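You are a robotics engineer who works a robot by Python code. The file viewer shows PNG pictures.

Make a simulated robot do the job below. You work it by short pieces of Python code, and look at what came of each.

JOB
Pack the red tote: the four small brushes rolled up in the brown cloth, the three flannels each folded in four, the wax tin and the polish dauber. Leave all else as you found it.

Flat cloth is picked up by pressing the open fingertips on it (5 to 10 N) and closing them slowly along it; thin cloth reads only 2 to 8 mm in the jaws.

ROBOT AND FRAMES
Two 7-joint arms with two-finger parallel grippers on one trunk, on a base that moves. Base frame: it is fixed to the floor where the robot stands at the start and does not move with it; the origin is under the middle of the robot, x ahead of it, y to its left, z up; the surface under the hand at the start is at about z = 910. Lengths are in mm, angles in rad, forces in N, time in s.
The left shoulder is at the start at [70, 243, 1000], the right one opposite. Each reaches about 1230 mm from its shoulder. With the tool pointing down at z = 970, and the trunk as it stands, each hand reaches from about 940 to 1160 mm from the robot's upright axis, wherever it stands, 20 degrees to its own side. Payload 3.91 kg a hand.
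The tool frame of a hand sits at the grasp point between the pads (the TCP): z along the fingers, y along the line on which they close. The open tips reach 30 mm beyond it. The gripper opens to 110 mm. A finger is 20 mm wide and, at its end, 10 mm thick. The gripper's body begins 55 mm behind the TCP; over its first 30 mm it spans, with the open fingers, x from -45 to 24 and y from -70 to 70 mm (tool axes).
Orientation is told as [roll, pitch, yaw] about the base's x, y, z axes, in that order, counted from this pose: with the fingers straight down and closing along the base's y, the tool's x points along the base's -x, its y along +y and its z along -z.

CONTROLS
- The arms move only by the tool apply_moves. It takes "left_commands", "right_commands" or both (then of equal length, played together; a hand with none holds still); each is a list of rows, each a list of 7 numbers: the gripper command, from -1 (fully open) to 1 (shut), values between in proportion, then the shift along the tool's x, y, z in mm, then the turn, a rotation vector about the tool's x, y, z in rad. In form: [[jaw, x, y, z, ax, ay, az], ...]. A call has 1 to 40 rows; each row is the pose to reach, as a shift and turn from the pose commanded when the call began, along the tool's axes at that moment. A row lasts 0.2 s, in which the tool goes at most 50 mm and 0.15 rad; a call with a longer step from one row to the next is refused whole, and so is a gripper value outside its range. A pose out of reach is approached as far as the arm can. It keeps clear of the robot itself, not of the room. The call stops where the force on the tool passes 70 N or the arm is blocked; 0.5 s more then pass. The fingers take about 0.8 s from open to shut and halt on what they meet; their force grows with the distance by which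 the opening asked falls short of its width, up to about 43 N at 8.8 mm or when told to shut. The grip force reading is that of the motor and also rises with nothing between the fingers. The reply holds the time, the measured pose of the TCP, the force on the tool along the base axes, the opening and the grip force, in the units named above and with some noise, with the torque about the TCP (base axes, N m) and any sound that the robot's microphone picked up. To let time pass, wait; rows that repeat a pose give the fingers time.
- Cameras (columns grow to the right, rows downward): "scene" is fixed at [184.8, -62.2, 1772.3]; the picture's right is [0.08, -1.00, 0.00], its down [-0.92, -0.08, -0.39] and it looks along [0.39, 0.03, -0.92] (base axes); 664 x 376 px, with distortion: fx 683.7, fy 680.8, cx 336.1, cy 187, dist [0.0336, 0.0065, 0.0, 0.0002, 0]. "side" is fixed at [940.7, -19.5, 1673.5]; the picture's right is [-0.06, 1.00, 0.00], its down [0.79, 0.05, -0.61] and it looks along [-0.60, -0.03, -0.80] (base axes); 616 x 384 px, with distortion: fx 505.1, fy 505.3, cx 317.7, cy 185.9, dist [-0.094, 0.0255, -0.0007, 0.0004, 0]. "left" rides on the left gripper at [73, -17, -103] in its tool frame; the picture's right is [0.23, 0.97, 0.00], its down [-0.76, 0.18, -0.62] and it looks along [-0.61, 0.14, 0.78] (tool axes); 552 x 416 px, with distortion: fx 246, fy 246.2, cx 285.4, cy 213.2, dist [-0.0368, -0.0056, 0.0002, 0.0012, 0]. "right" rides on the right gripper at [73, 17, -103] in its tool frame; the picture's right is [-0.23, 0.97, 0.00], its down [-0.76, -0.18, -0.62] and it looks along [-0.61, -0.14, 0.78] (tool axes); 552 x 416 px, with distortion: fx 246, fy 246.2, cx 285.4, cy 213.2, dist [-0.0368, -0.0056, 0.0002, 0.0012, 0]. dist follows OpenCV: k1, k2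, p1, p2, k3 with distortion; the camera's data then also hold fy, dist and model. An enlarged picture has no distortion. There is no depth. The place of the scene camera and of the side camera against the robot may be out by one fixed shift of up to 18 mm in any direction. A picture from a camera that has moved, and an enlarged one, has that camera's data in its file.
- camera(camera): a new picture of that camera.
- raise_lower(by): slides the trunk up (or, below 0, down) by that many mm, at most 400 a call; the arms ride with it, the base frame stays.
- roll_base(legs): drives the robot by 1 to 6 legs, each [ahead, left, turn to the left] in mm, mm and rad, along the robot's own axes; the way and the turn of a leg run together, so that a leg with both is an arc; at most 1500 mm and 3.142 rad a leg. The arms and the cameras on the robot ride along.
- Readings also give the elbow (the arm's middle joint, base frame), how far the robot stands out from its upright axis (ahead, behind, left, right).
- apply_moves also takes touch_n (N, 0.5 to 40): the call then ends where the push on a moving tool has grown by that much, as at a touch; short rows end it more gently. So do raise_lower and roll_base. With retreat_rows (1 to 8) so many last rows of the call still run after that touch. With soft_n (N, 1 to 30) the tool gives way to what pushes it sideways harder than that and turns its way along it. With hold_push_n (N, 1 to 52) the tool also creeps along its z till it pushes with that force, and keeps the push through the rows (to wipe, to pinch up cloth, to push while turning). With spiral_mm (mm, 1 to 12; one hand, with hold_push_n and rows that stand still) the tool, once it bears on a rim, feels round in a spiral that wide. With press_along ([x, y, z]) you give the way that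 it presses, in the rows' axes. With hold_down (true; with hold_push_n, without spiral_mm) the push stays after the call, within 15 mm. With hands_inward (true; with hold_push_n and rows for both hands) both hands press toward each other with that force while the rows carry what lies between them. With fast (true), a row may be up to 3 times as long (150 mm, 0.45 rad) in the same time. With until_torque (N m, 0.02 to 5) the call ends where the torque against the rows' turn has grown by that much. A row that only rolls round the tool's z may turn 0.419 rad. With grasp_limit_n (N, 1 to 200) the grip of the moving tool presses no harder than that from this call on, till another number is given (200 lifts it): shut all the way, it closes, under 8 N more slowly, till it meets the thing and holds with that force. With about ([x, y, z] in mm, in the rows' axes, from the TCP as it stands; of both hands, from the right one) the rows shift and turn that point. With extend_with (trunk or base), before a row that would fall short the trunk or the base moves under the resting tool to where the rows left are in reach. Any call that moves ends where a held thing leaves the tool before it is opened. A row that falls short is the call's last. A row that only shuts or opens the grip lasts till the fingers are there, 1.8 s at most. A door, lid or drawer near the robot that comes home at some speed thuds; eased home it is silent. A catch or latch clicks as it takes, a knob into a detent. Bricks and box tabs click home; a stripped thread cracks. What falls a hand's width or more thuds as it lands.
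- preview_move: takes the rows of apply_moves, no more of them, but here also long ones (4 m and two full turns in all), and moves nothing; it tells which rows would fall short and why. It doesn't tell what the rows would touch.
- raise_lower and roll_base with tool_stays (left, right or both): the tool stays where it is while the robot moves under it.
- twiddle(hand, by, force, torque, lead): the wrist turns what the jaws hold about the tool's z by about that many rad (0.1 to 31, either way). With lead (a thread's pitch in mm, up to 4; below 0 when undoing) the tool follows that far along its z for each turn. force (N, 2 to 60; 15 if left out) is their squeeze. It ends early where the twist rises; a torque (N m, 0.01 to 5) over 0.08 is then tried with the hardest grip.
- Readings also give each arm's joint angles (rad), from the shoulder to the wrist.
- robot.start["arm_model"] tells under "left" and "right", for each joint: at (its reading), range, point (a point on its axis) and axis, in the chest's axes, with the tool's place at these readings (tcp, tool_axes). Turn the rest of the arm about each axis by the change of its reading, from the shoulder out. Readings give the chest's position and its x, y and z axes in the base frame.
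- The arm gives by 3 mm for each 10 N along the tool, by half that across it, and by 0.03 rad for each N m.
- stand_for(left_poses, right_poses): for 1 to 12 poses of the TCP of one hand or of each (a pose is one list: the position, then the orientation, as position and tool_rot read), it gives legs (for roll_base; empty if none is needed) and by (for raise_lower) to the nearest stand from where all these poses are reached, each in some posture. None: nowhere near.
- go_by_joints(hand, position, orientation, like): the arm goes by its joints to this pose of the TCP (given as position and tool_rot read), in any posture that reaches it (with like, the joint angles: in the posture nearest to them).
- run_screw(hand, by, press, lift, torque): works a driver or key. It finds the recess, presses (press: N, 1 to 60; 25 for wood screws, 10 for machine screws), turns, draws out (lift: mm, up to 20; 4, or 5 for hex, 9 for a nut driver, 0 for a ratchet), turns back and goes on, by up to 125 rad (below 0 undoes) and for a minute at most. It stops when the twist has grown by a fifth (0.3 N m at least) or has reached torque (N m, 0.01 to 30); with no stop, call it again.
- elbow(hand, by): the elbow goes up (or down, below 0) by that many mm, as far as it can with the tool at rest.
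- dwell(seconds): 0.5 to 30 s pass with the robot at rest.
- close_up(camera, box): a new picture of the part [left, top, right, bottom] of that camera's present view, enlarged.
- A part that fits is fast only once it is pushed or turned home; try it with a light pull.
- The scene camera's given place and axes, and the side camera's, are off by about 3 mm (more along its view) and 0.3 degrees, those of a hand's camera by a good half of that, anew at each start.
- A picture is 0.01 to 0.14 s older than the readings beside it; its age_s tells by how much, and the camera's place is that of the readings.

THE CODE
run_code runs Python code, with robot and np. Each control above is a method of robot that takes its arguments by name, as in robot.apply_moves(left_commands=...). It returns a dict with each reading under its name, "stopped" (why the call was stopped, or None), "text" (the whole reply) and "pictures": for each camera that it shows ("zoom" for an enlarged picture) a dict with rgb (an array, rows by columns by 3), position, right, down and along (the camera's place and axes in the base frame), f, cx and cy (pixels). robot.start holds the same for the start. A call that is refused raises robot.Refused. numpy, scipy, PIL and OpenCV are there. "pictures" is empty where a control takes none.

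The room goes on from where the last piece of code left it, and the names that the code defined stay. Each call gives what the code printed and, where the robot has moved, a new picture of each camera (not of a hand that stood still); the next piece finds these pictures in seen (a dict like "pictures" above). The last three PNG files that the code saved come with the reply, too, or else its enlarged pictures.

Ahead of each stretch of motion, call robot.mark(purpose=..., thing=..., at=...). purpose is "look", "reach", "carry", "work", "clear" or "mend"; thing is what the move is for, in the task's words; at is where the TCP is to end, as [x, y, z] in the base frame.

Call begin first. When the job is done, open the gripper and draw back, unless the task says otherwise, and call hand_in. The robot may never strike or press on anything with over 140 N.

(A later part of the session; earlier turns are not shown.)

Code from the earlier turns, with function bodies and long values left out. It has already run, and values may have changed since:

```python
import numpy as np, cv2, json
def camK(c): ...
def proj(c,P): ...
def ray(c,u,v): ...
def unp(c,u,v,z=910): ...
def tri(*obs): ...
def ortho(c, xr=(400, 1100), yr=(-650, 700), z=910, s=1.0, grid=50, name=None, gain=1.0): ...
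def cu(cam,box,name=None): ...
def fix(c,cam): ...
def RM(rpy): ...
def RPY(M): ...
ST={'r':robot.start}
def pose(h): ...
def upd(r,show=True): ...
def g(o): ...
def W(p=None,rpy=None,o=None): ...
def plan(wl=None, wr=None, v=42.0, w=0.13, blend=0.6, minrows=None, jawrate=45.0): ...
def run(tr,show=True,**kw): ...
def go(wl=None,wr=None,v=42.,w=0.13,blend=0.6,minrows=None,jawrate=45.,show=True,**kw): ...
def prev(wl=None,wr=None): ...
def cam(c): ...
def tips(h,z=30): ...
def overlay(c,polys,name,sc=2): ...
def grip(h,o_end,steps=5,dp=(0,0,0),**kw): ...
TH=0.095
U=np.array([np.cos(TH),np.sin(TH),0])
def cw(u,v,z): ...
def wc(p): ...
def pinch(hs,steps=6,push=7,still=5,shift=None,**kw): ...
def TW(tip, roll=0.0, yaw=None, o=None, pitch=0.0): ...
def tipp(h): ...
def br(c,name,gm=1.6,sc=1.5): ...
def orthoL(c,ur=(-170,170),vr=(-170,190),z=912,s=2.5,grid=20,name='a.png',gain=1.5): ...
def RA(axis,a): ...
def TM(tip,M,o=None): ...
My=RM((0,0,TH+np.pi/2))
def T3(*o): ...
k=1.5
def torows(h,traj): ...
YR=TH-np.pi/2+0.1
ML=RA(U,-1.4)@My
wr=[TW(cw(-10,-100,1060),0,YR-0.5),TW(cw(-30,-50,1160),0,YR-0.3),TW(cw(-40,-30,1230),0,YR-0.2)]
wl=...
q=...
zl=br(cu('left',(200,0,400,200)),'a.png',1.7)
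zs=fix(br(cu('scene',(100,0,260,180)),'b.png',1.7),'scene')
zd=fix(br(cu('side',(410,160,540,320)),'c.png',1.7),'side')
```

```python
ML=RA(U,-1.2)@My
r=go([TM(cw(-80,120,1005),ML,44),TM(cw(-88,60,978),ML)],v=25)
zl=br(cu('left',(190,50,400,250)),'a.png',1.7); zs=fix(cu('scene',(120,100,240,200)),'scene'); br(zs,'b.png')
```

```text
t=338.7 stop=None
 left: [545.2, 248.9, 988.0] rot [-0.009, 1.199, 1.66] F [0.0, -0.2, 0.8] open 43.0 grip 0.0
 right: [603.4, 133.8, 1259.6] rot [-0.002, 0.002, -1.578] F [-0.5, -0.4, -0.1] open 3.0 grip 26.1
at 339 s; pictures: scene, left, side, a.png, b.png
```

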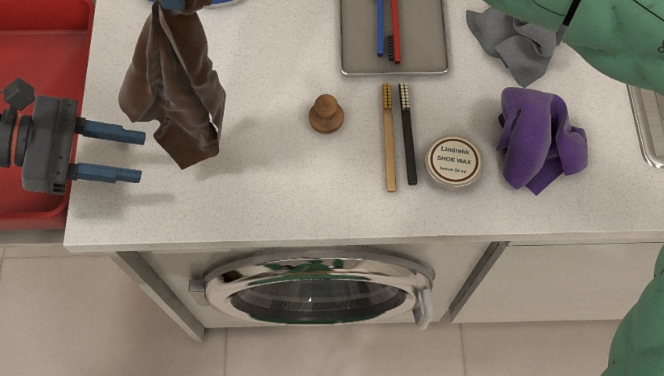

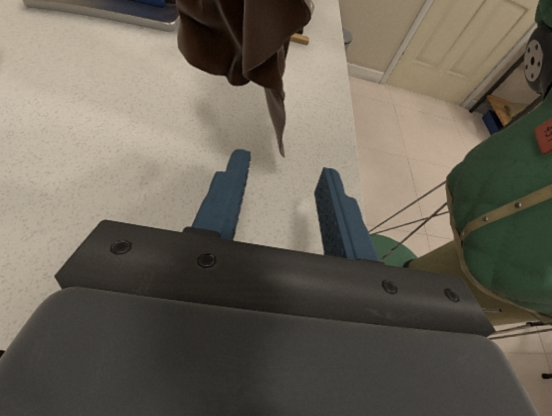

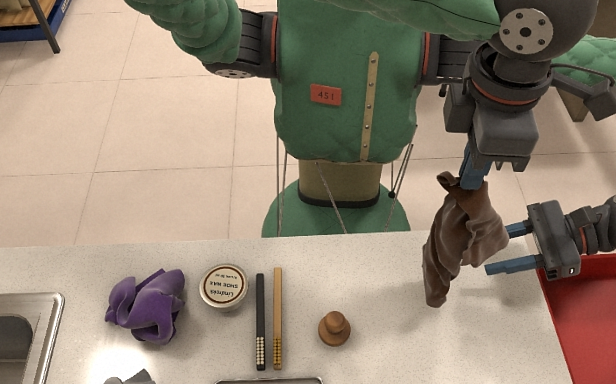

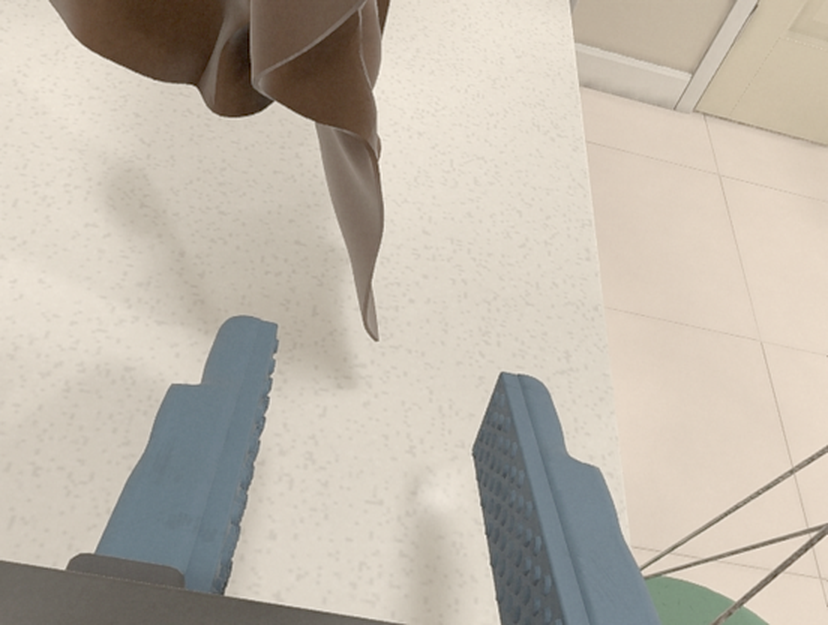

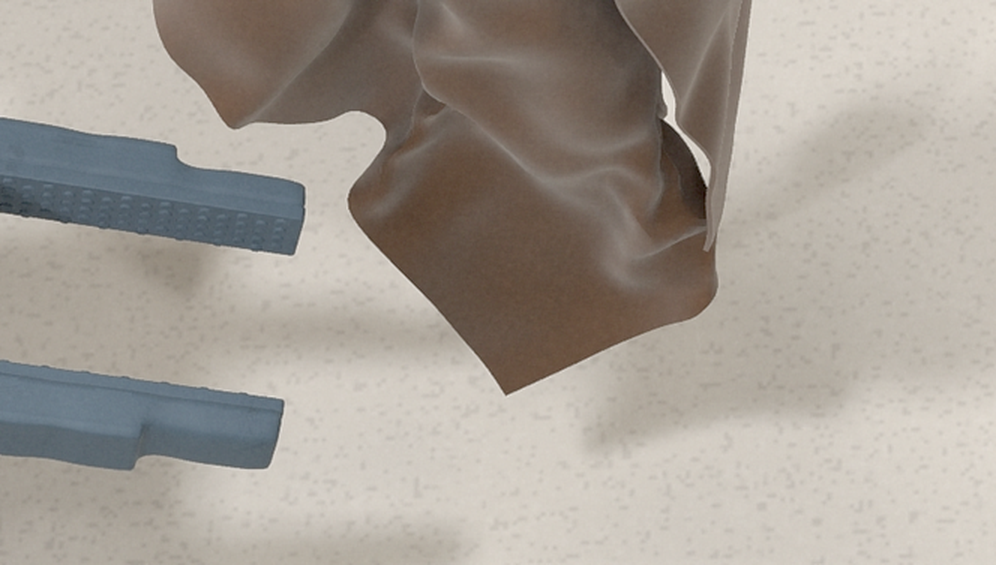

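```python
P,res=T3((zl,377/k,340/k),(zs,506/k,394/k)); print(P,res)
G=np.array([P[0]+2,P[1]-10,P[2]+14])
r=go([TM(cw(*G),ML)],v=14,blend=0.4)
p,M=pose('left'); r=run({'left':[(p,M,0)]})
if r['left_opening']>0.5:
    wl=[TM(cw(-70,70,1040),RA(U,-1.0)@My),TM(cw(-40,110,1170),RA(U,-0.7)@My)]
    wr=[TW(cw(-40,-80,1200),0.1,YR-0.1),TW(cw(-40,-110,1130),0.3,YR)]
    r=go(wl,wr,v=30)
zl=br(cam('left'),'a.png',1.5);zs=fix(br(cu('scene',(40,0,350,230)),'b.png',1.7),'scene')
```

```text
[-89.7  17.5 943.3] [1.4 1.4]
t=340.3 stop=None
 left: [550.1, 195.1, 968.3] rot [-0.003, 1.201, 1.663] F [0.0, 0.1, 0.4] open 43.0 grip 0.0
 right: [603.4, 133.7, 1259.8] rot [-0.002, 0.002, -1.578] F [-0.5, -0.5, -0.4] open 3.0 grip 25.9
t=341.7 stop=None
 left: [549.8, 195.1, 968.5] rot [0.004, 1.204, 1.67] F [-0.1, 0.1, 0.6] open 1.8 grip 42.9
 right: [603.5, 133.6, 1259.7] rot [-0.002, 0.002, -1.578] F [-0.4, -0.6, -0.4] open 3.0 grip 26.1
t=344.4 stop=None
 left: [589.0, 293.8, 1193.3] rot [0.003, 0.693, 1.667] F [-0.1, -0.1, 0.0] open 1.8 grip 42.5
 right: [603.2, 54.4, 1159.2] rot [0.307, -0.002, -1.37] F [0.2, -0.5, -0.1] open 2.9 grip 25.3
at 345 s; pictures: scene, right, left, side, a.png, b.png
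```

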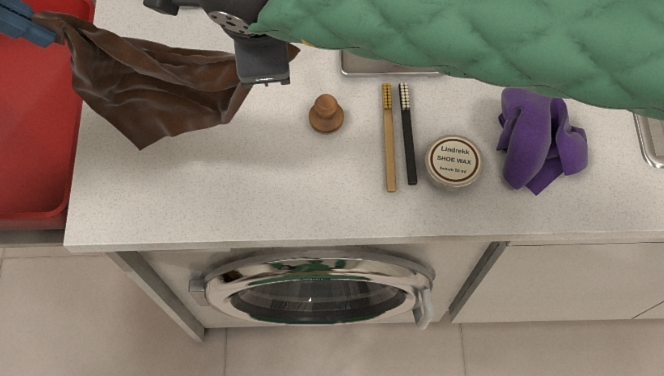

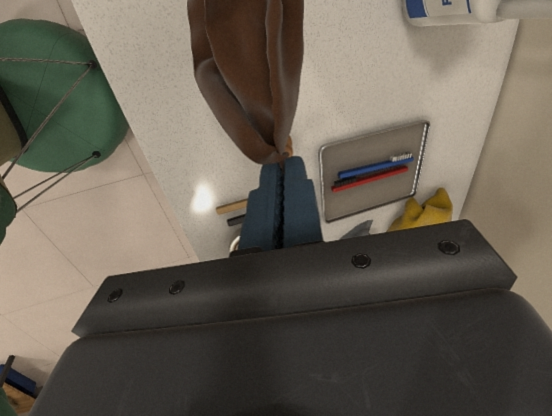

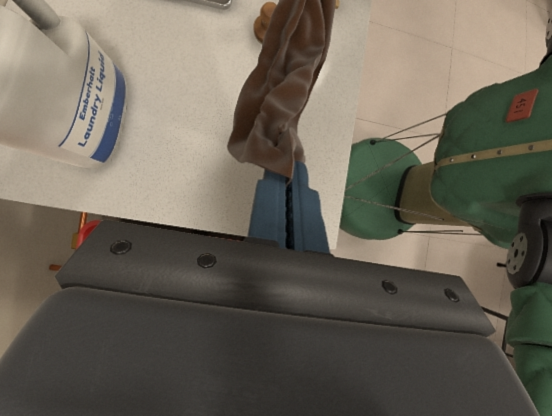

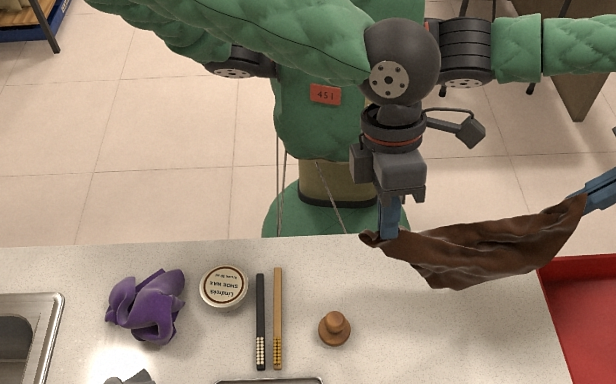

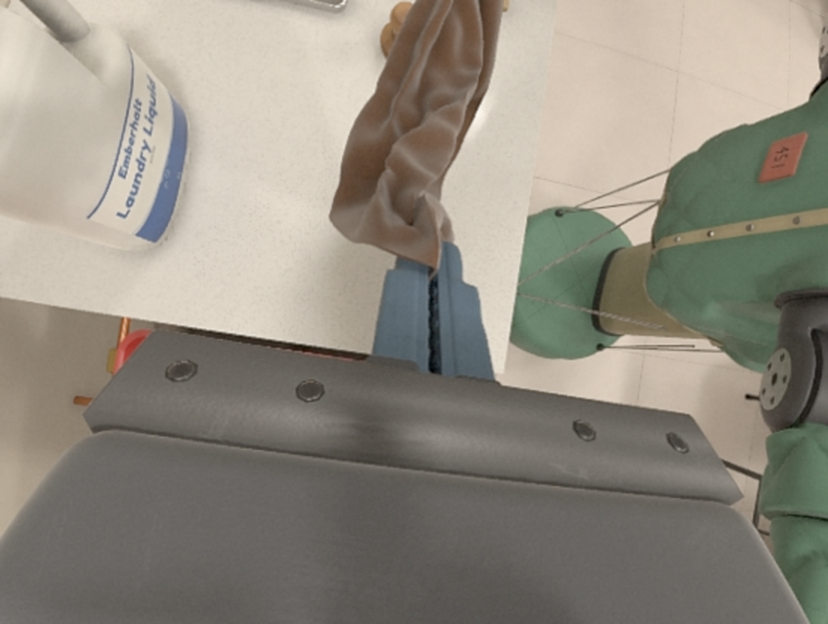

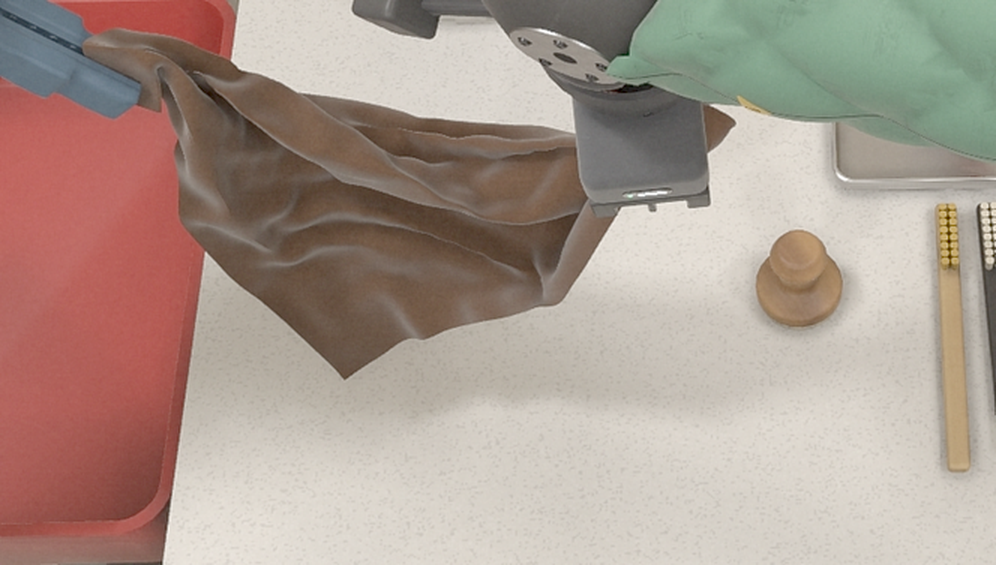

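```python
Mry=RM((0,0,TH-np.pi/2)); MR=RA(U,1.2)@Mry
p,M=pose('right'); r=run({'right':[(p,M,40)]})
wl=[TM(cw(-40,105,1210),RA(U,-0.6)@My),TM(cw(-40,80,1260),RA(U,-0.4)@My)]
wr=[TM(cw(-45,-135,1130),RA(U,0.6)@Mry,44),TM(cw(-60,-130,1090),MR)]
r=go(wl,wr,v=25)
zr=br(cam('right'),'a.png',1.5);zs=fix(br(cu('scene',(20,0,300,230)),'b.png',1.7),'scene');zd=fix(br(cu('side',(400,130,616,380)),'c.png',1.7),'side')
```

```text
t=347.3 stop=None
 left: [589.5, 293.0, 1193.6] rot [0.002, 0.693, 1.667] F [-0.3, -0.3, 0.2] open 1.8 grip 43.2
 right: [603.7, 54.4, 1158.7] rot [0.305, -0.002, -1.37] F [0.2, -0.4, -0.2] open 39.8 grip 0.1
t=350.5 stop=None
 left: [592.2, 256.6, 1288.2] rot [0.0, 0.405, 1.662] F [-0.3, -0.2, 0.2] open 1.8 grip 42.7
 right: [596.3, 5.7, 1100.9] rot [0.0, 1.201, -1.477] F [1.6, -0.3, 2.9] open 43.0 grip 0.1
at 351 s; pictures: scene, right, left, side, a.png, b.png, c.png
```

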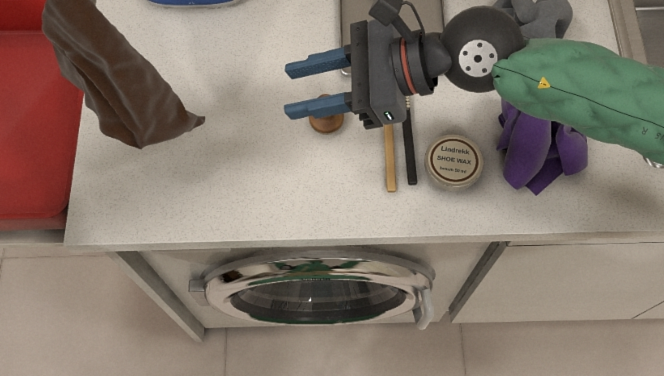

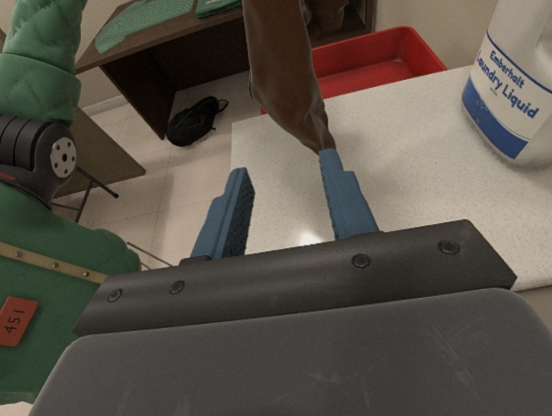

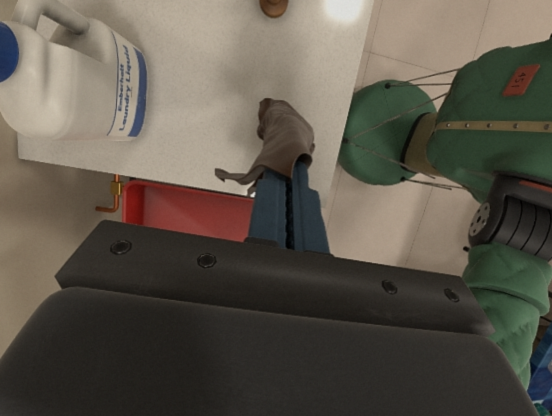

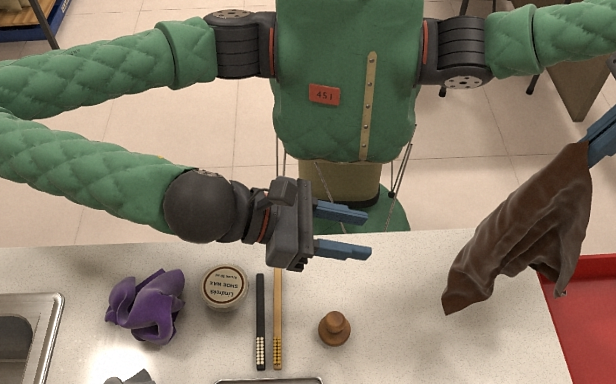

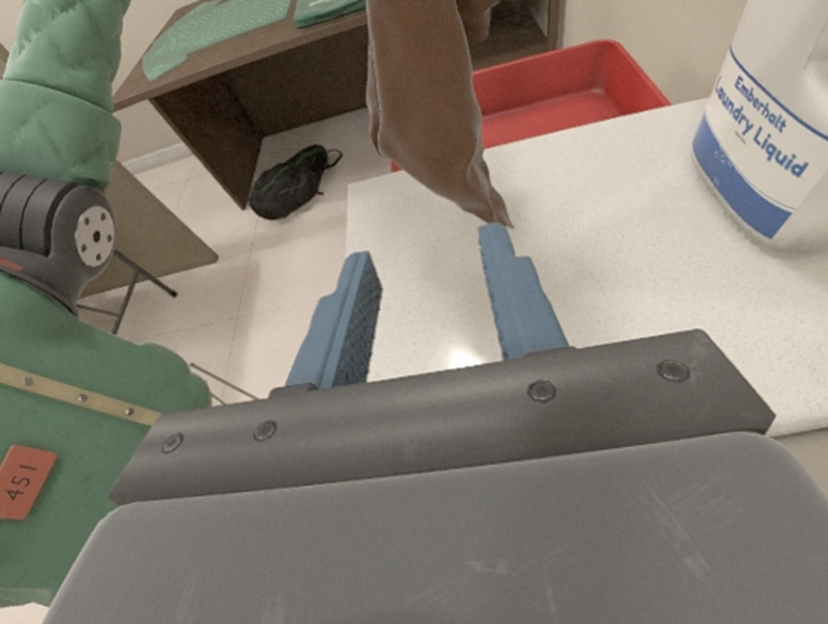

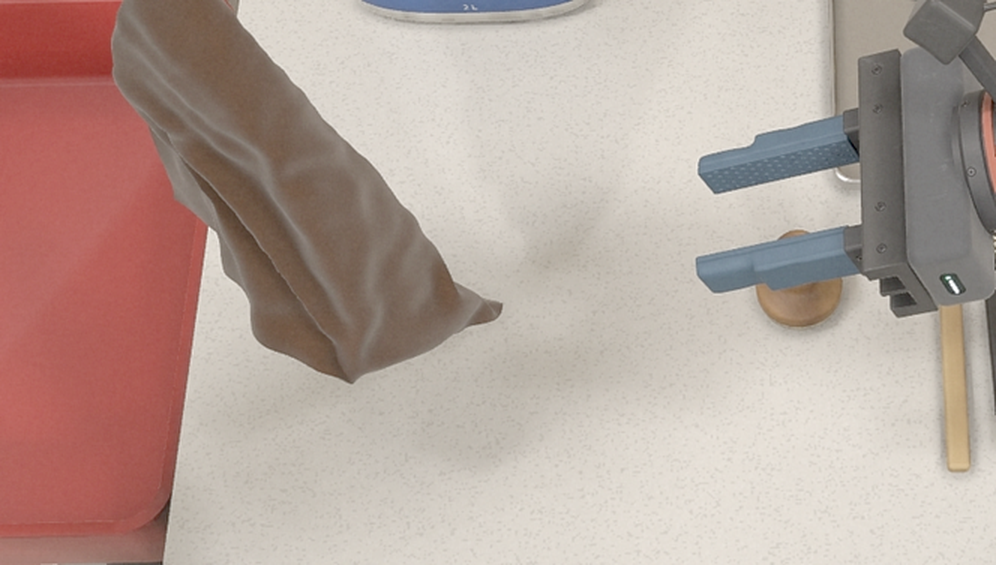

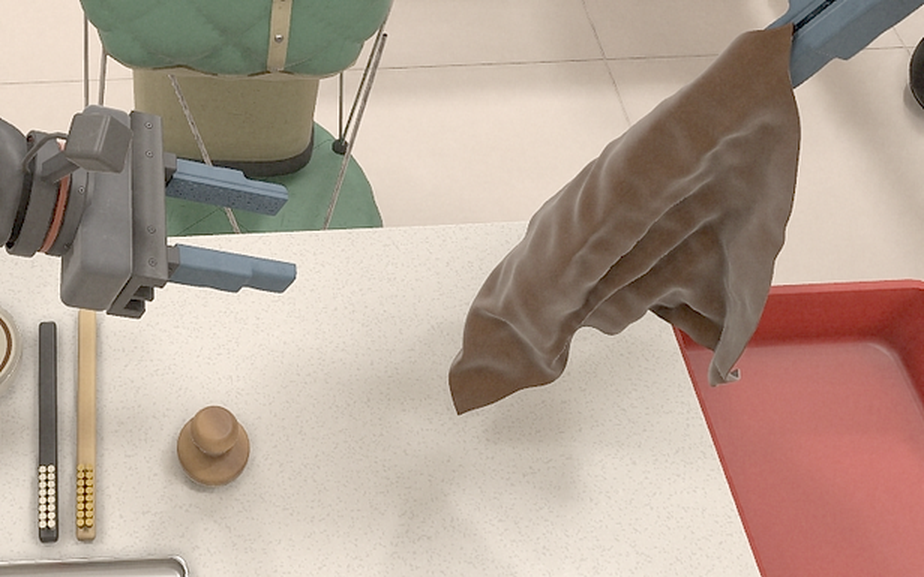

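```python
print(pose('left'),pose('right'))
cs=cam('scene'); cd=cam('side'); cr=cam('right'); cl=cam('left')
br(cs,'a_scene.png',gm=1.3,sc=2); br(cd,'a_side.png',gm=1.3,sc=2); br(cr,'a_right.png',gm=1.6,sc=2)
```

```text
(array([ 592.2,  256.6, 1288.2]), array([[ 8.37093514e-02, -9.95843827e-01,  3.58861591e-02],
       [-9.15282449e-01, -9.10772854e-02, -3.92381150e-01],
       [ 3.94018760e-01,  2.77555756e-17, -9.19102397e-01]])) (array([ 596.3,    5.7, 1100.9]), array([[-3.38507015e-02,  9.95604349e-01, -8.73276075e-02],
       [ 3.59836834e-01,  9.36588545e-02,  9.28302468e-01],
       [ 9.32400978e-01, -5.55111512e-17, -3.61425534e-01]]))
at 355 s; pictures: a_scene.png, a_side.png, a_right.png
```

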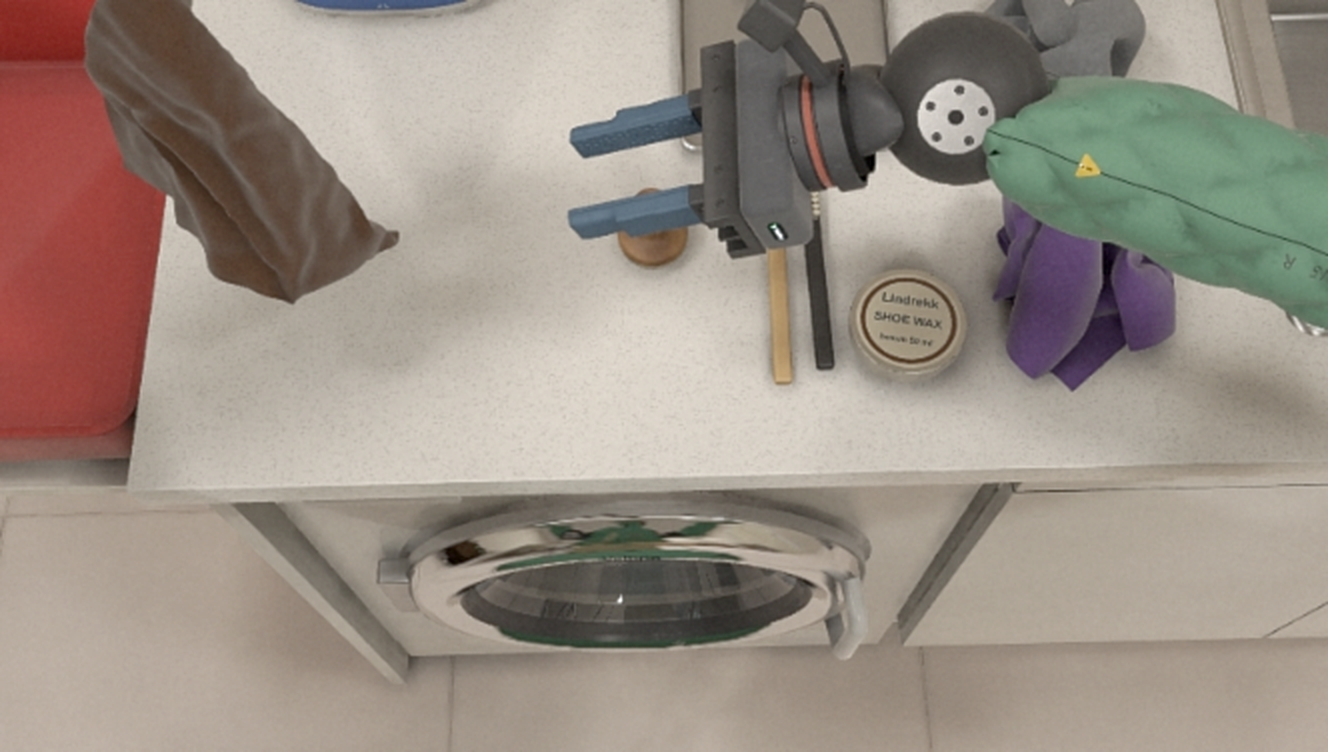

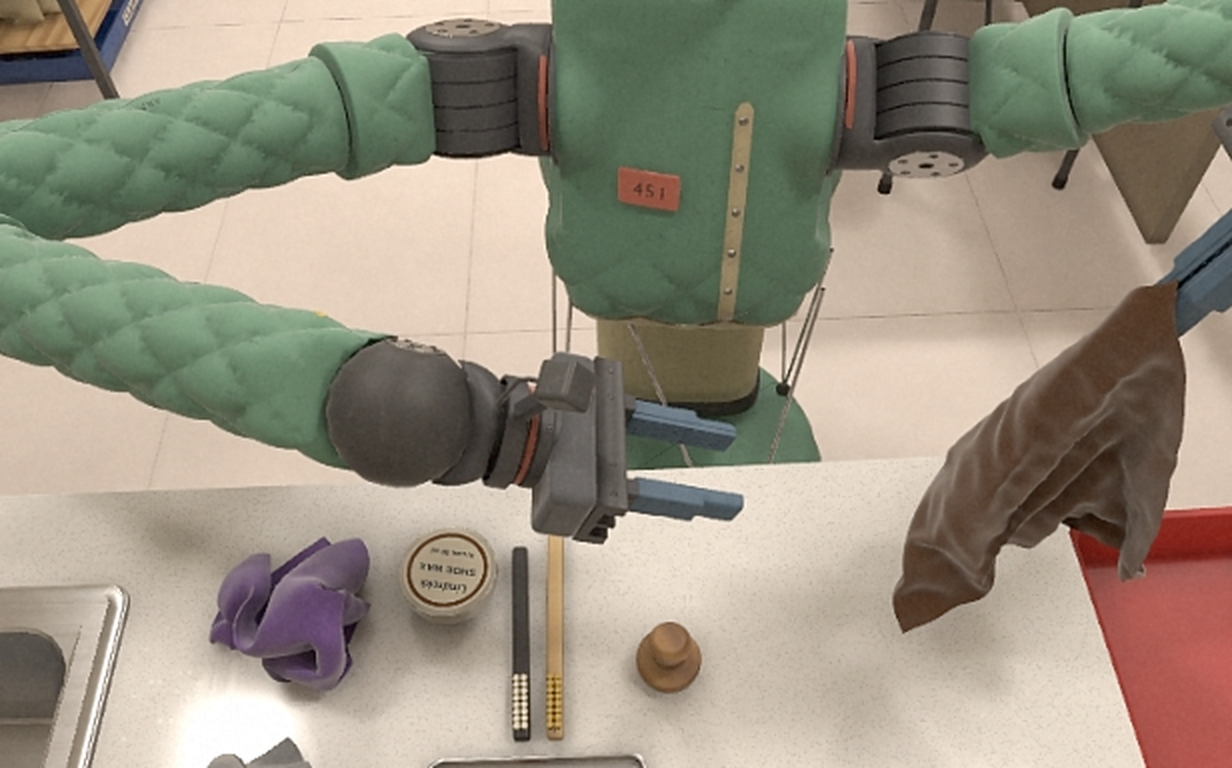

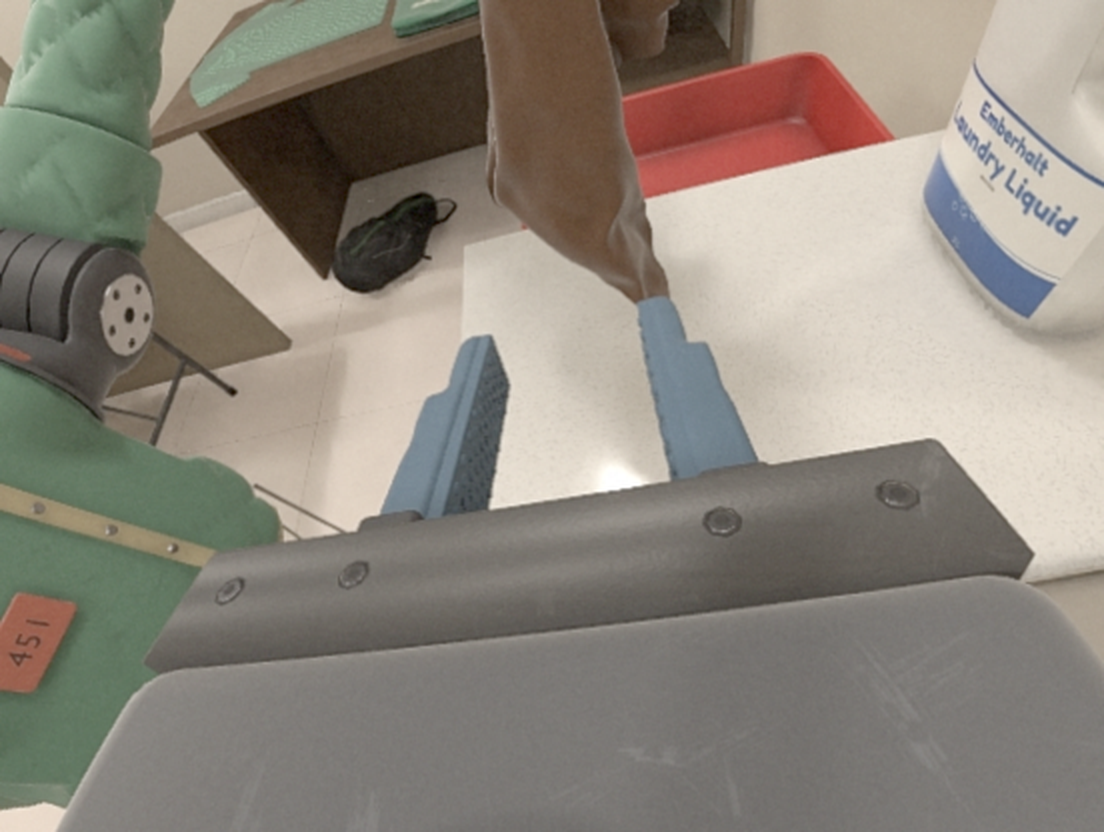

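```python
zs=fix(cu('scene',(20,0,230,170)),'scene'); zd=fix(cu('side',(420,120,616,340)),'side')
print(zs['rgb'].shape,zd['rgb'].shape)
br(zs,'zs.png',gm=1.8,sc=1.5); br(zd,'zd.png',gm=1.8,sc=1.5); br(cl,'zl.png',gm=1.8,sc=2)
```

```text
(377, 664, 3) (385, 616, 3)
at 357 s; pictures: zs.png, zd.png, zl.png
```

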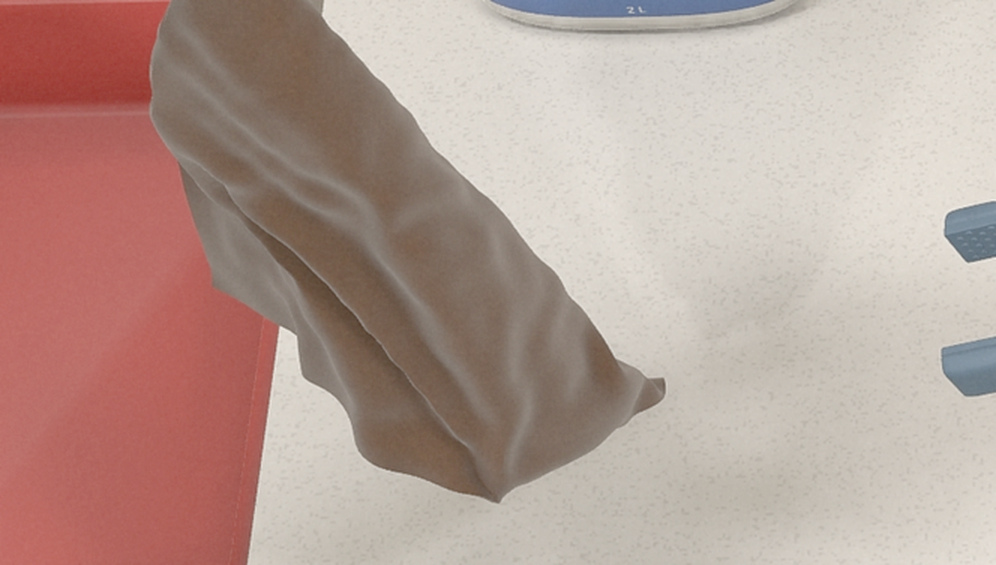

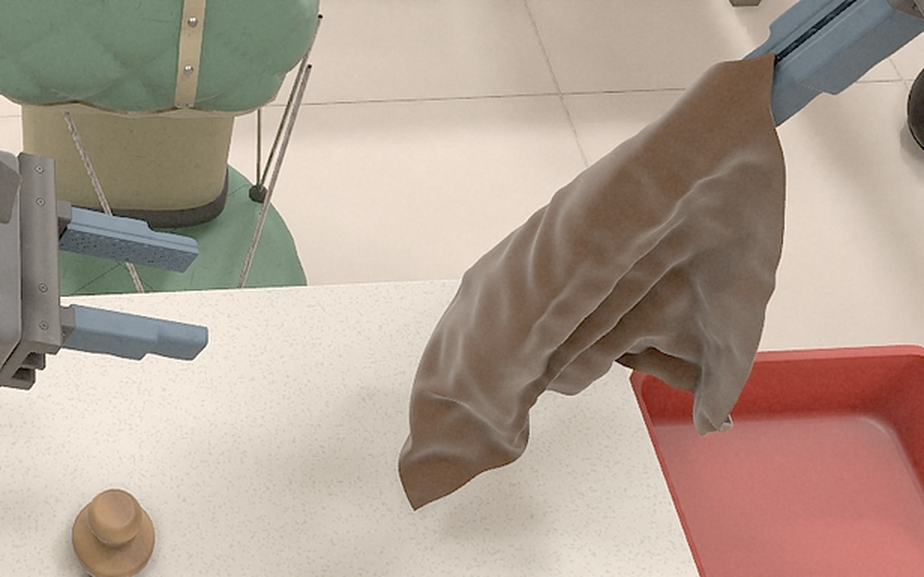

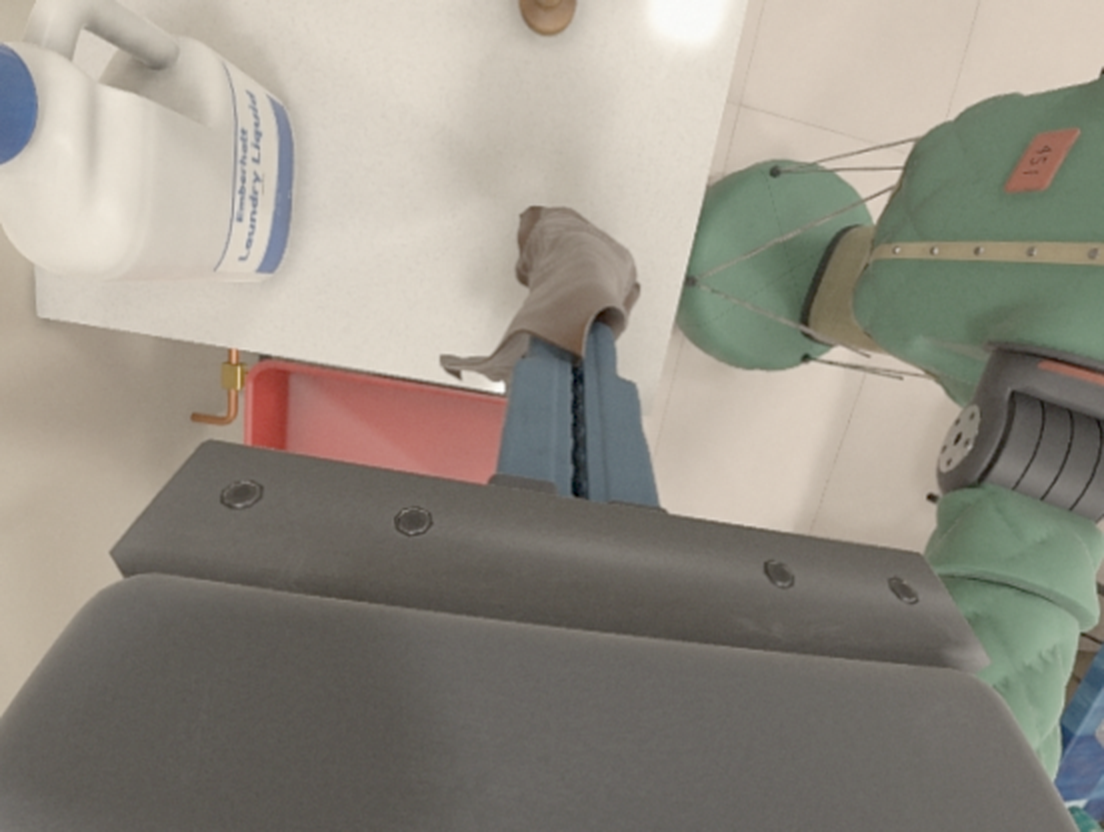

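```python
k=1.5
A=T3((zs,665/k,385/k),(zd,415/k,510/k));print('A',A)
B=T3((zs,499/k,502/k),(cr,497/2,202/2));print('B',B)
B2=T3((zs,499/k,502/k),(cl,640/2,288/2));print('B2',B2)
Cc=T3((zd,703/k,434/k),(cl,441/2,358/2));print('C',Cc)
Cc2=T3((zd,731/k,428/k),(cl,462/2,379/2));print('C2',Cc2)
tipL=wc(tipp('left'));print(tipL)
for n,p in (('A',A),('B',B),('B2',B2),('C',Cc),('C2',Cc2)): print(n,np.linalg.norm(p[0]-tipL), proj(cr,cw(*p[0]))*2, proj(zd,cw(*p[0]))*k, proj(zs,cw(*p[0]))*k)
zr=cu('right',(200,0,380,170)); br(zr,'zr.png',gm=1.8,sc=1.5)
zl=cu('left',(200,80,340,210)); br(zl,'zl.png',gm=1.8,sc=1.5)
```

```text
A (array([ -3.7,   3.3, 933.6]), array([2.9, 2.9]))
B (array([-105.4,   36.9, 1031.5]), array([1.3, 1.3]))
B2 (array([-106.8,   43.4, 1026.6]), array([6.5, 6.5]))
C (array([  21.5,  120. , 1078.4]), array([3.2, 3.2]))
C2 (array([  10. ,  138.8, 1064.4]), array([1.9, 1.9]))
[ -40.3   80.  1260.6]
A 337.8630639771088 [682.16252823 319.02217161] [410.22684683 510.28142824] [657.76192306 383.79862572]
B 242.0380755170557 [495.89578621 203.90540587] [467.16963601 279.44382454] [496.8556887 499.1014016]
B2 246.00367883428083 [496.41855636 204.76142424] [475.4058601  281.52607563] [482.02666504 508.68875783]
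C 196.5097453054172 [677.68829207  -3.25235883] [709.7215723  436.41366533] [270.01151335 133.65542429]
C2 210.907491569171 [654.28685784  16.4270022 ] [727.15542498 426.65922342] [227.89155033 182.53813299]
at 357 s; pictures: zr.png, zl.png
```

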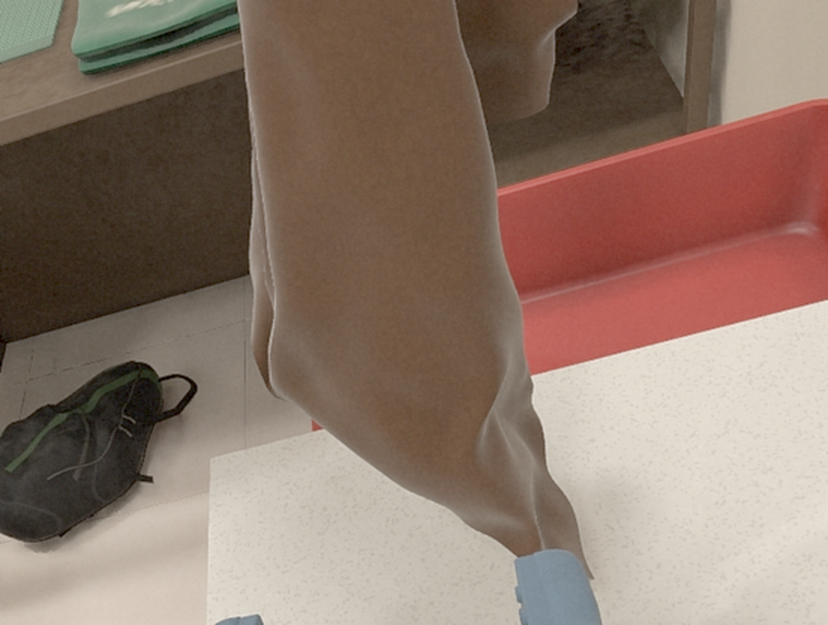

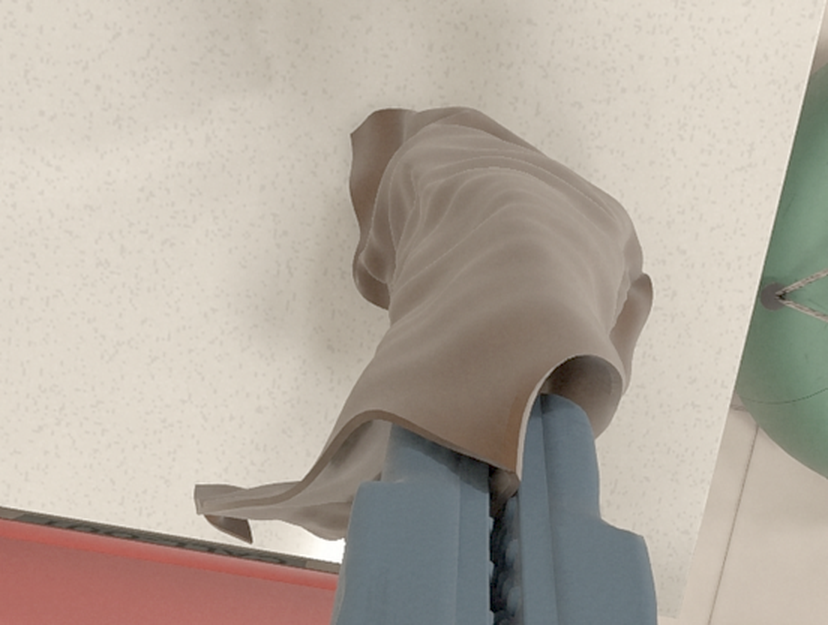

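```python
z1=fix(cu('scene',(70,75,180,160)),'scene'); br(z1,'z1.png',gm=2.0,sc=2)
z2=fix(cu('scene',(30,10,130,110)),'scene'); br(z2,'z2.png',gm=2.0,sc=2)
z3=fix(cu('side',(500,215,600,305)),'side'); br(z3,'z3.png',gm=2.0,sc=2)
```

```text
at 357 s; pictures: z1.png, z2.png, z3.png
```

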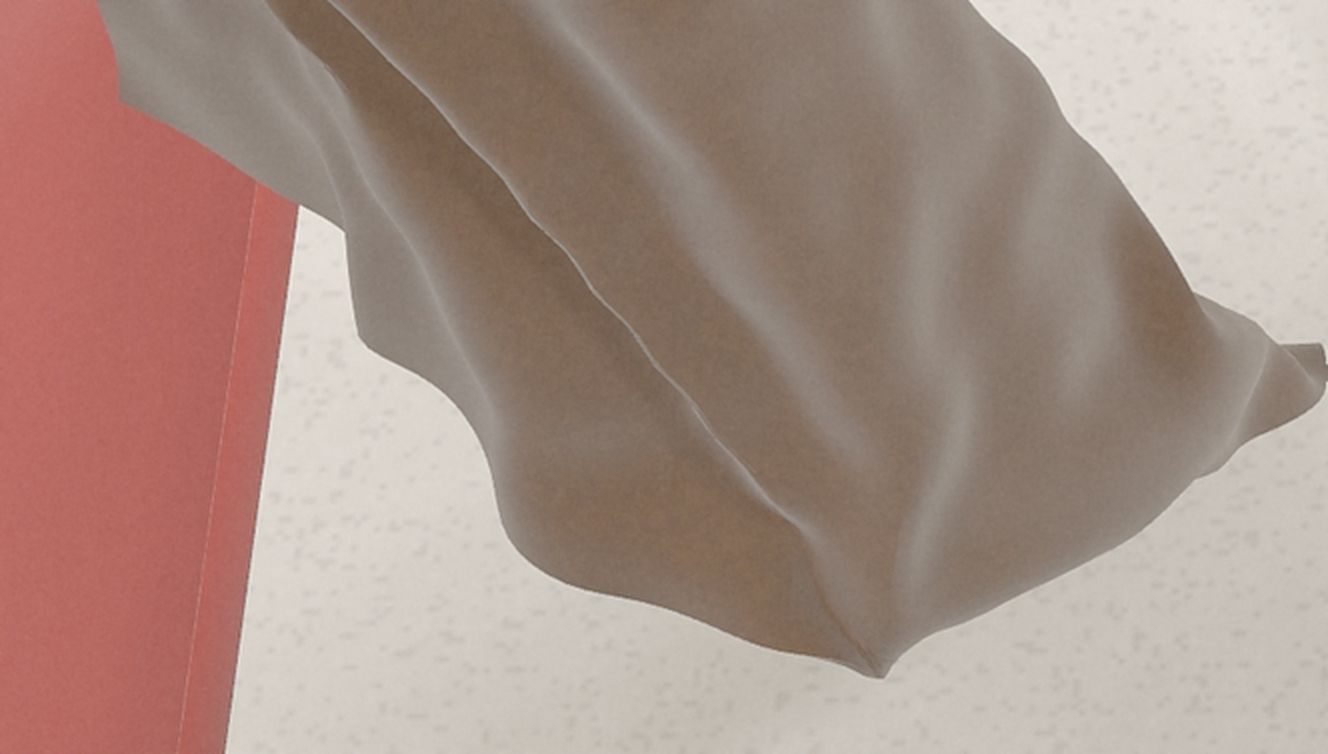

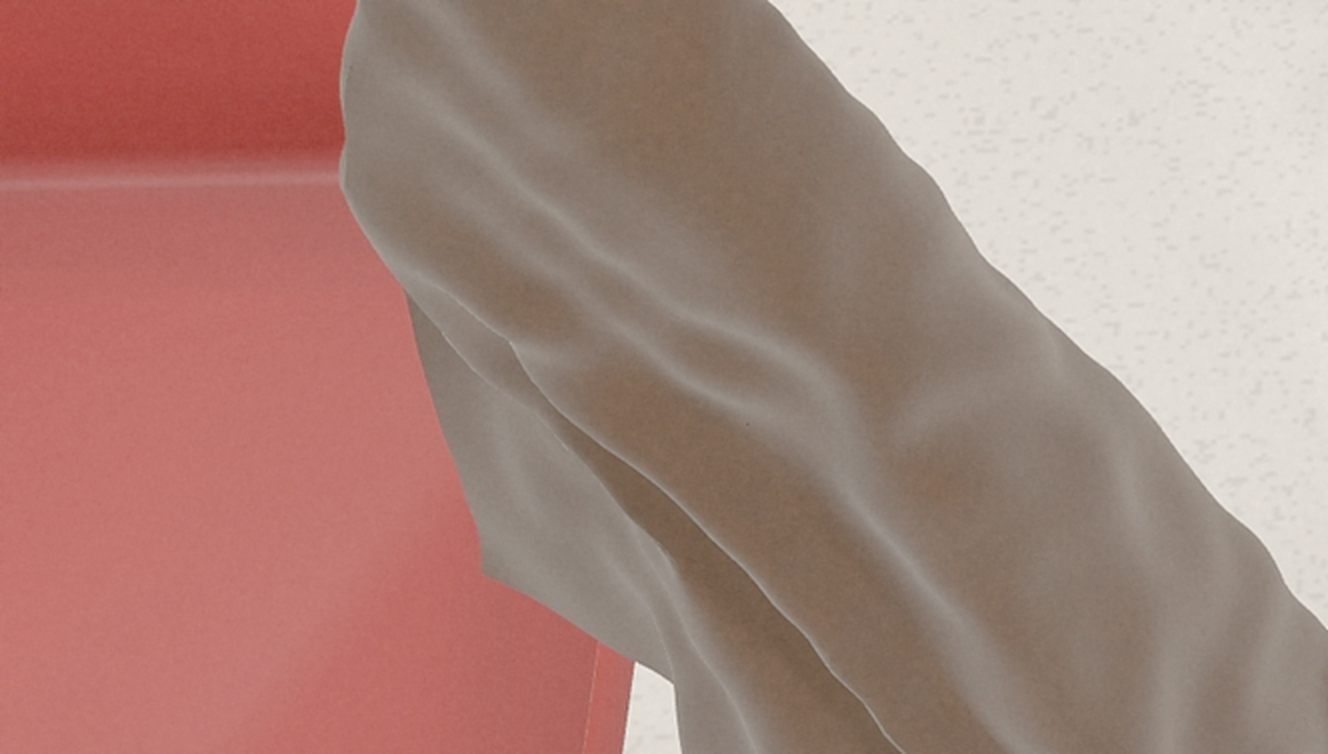

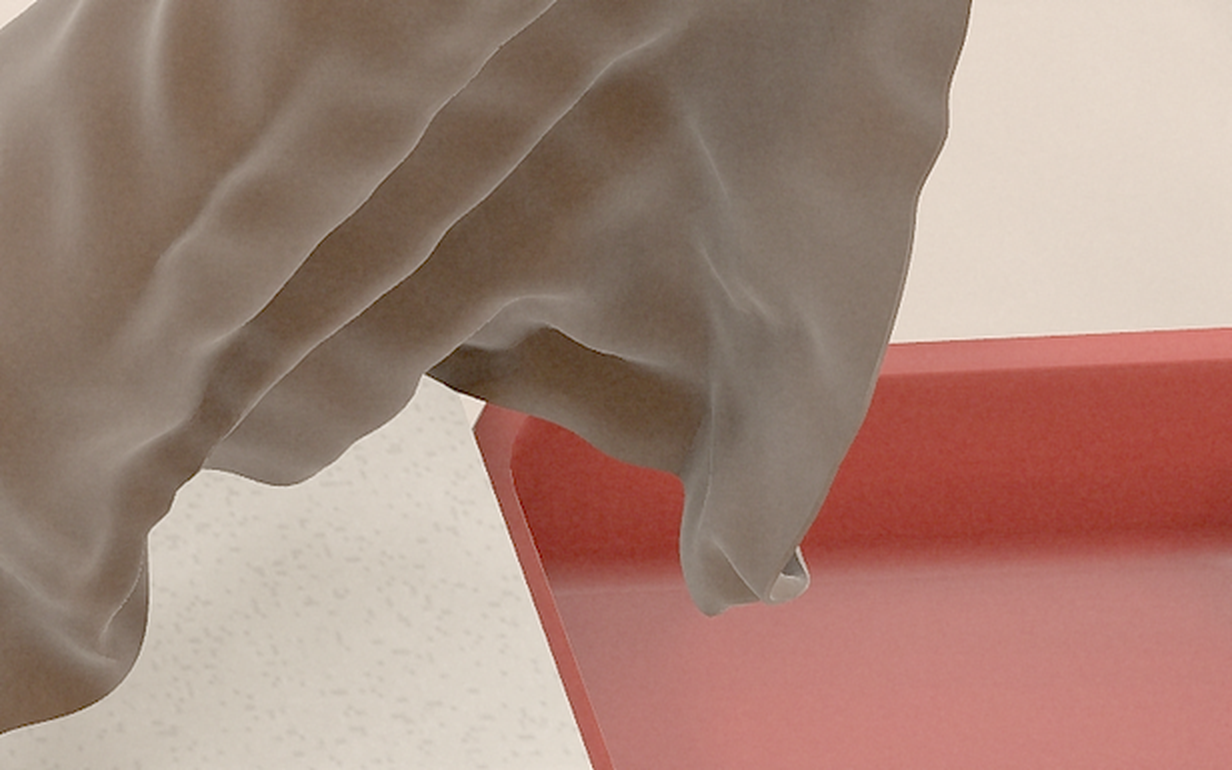

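```python
z1=cu('left',(250,140,330,220)); br(z1,'z1.png',gm=2.0,sc=2)
z3=fix(cu('side',(546,115,616,185)),'side'); br(z3,'z3.png',gm=2.0,sc=2)
print(ST['r']['left_opening'],ST['r'].get('left_joints'),[k for k in ST['r']])
print(robot.start['arm_model']['left'])
```

```text
1.8 None ['stopped', 'text', 'time_s', 'left_position', 'left_tool_rot', 'left_contact_force', 'left_ft_torque', 'left_opening', 'left_finger_force', 'left_joint angles', 'left_elbow', 'right_position', 'right_tool_rot', 'right_contact_force', 'right_ft_torque', 'right_opening', 'right_finger_force', 'right_joint angles', 'right_elbow', 'trunk travel left (down, up)', 'robot x, y, heading', 'stands out', 'chest position', 'chest axes', 'pictures', 'arm_model', "left joints allow a turn about the tool's z of", 'stopped in row 8 (left hand)', 'stopped in row 4 (left hand)', "right joints allow a turn about the tool's z of", 'left_mean force', 'right_mean force', 'stopped in row 14 (right hand)', 'stopped in row 14 (left hand)', 'left hand out of reach, approached as far as the arm can']
{'at': [2.4398, 0.93166, -1.91288, 2.019, -0.96761, 1.69524, -2.10539], 'range': [[-1.15192, 2.96706], [-0.40143, 2.56563], [-2.56563, 2.56563], [0.03491, 2.51327], [-2.86234, 2.86234], [-2.00713, 2.00713], [-3.00197, 3.00197]], 'point': [[62.4, 156.3, 1.1], [62.4, 242.9, 1.1], [124.3, 373.2, 75.4], [296.3, 656.2, 262.4], [401.4, 537.6, 304.7], [572.1, 247.7, 349.6], [572.9, 247.6, 294.6]], 'axis': [[0.0, -1.0, 0.0004], [-0.7685, 0.0003, 0.6398], [-0.3816, -0.8028, -0.4581], [0.5517, 0.1997, -0.8098], [-0.503, 0.8542, -0.132], [0.8609, 0.5087, 0.0116], [-0.014, 0.0009, 0.9999]], 'slides': [False, False, False, False, False, False, False], 'tcp': [574.8, 247.5, 159.6], 'tool_axes': [[-0.9999, 0.0009, -0.014], [0.001, 1.0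, -0.0009], [0.014, -0.0009, -0.9999]]}
at 357 s; pictures: z1.png, z3.png
```

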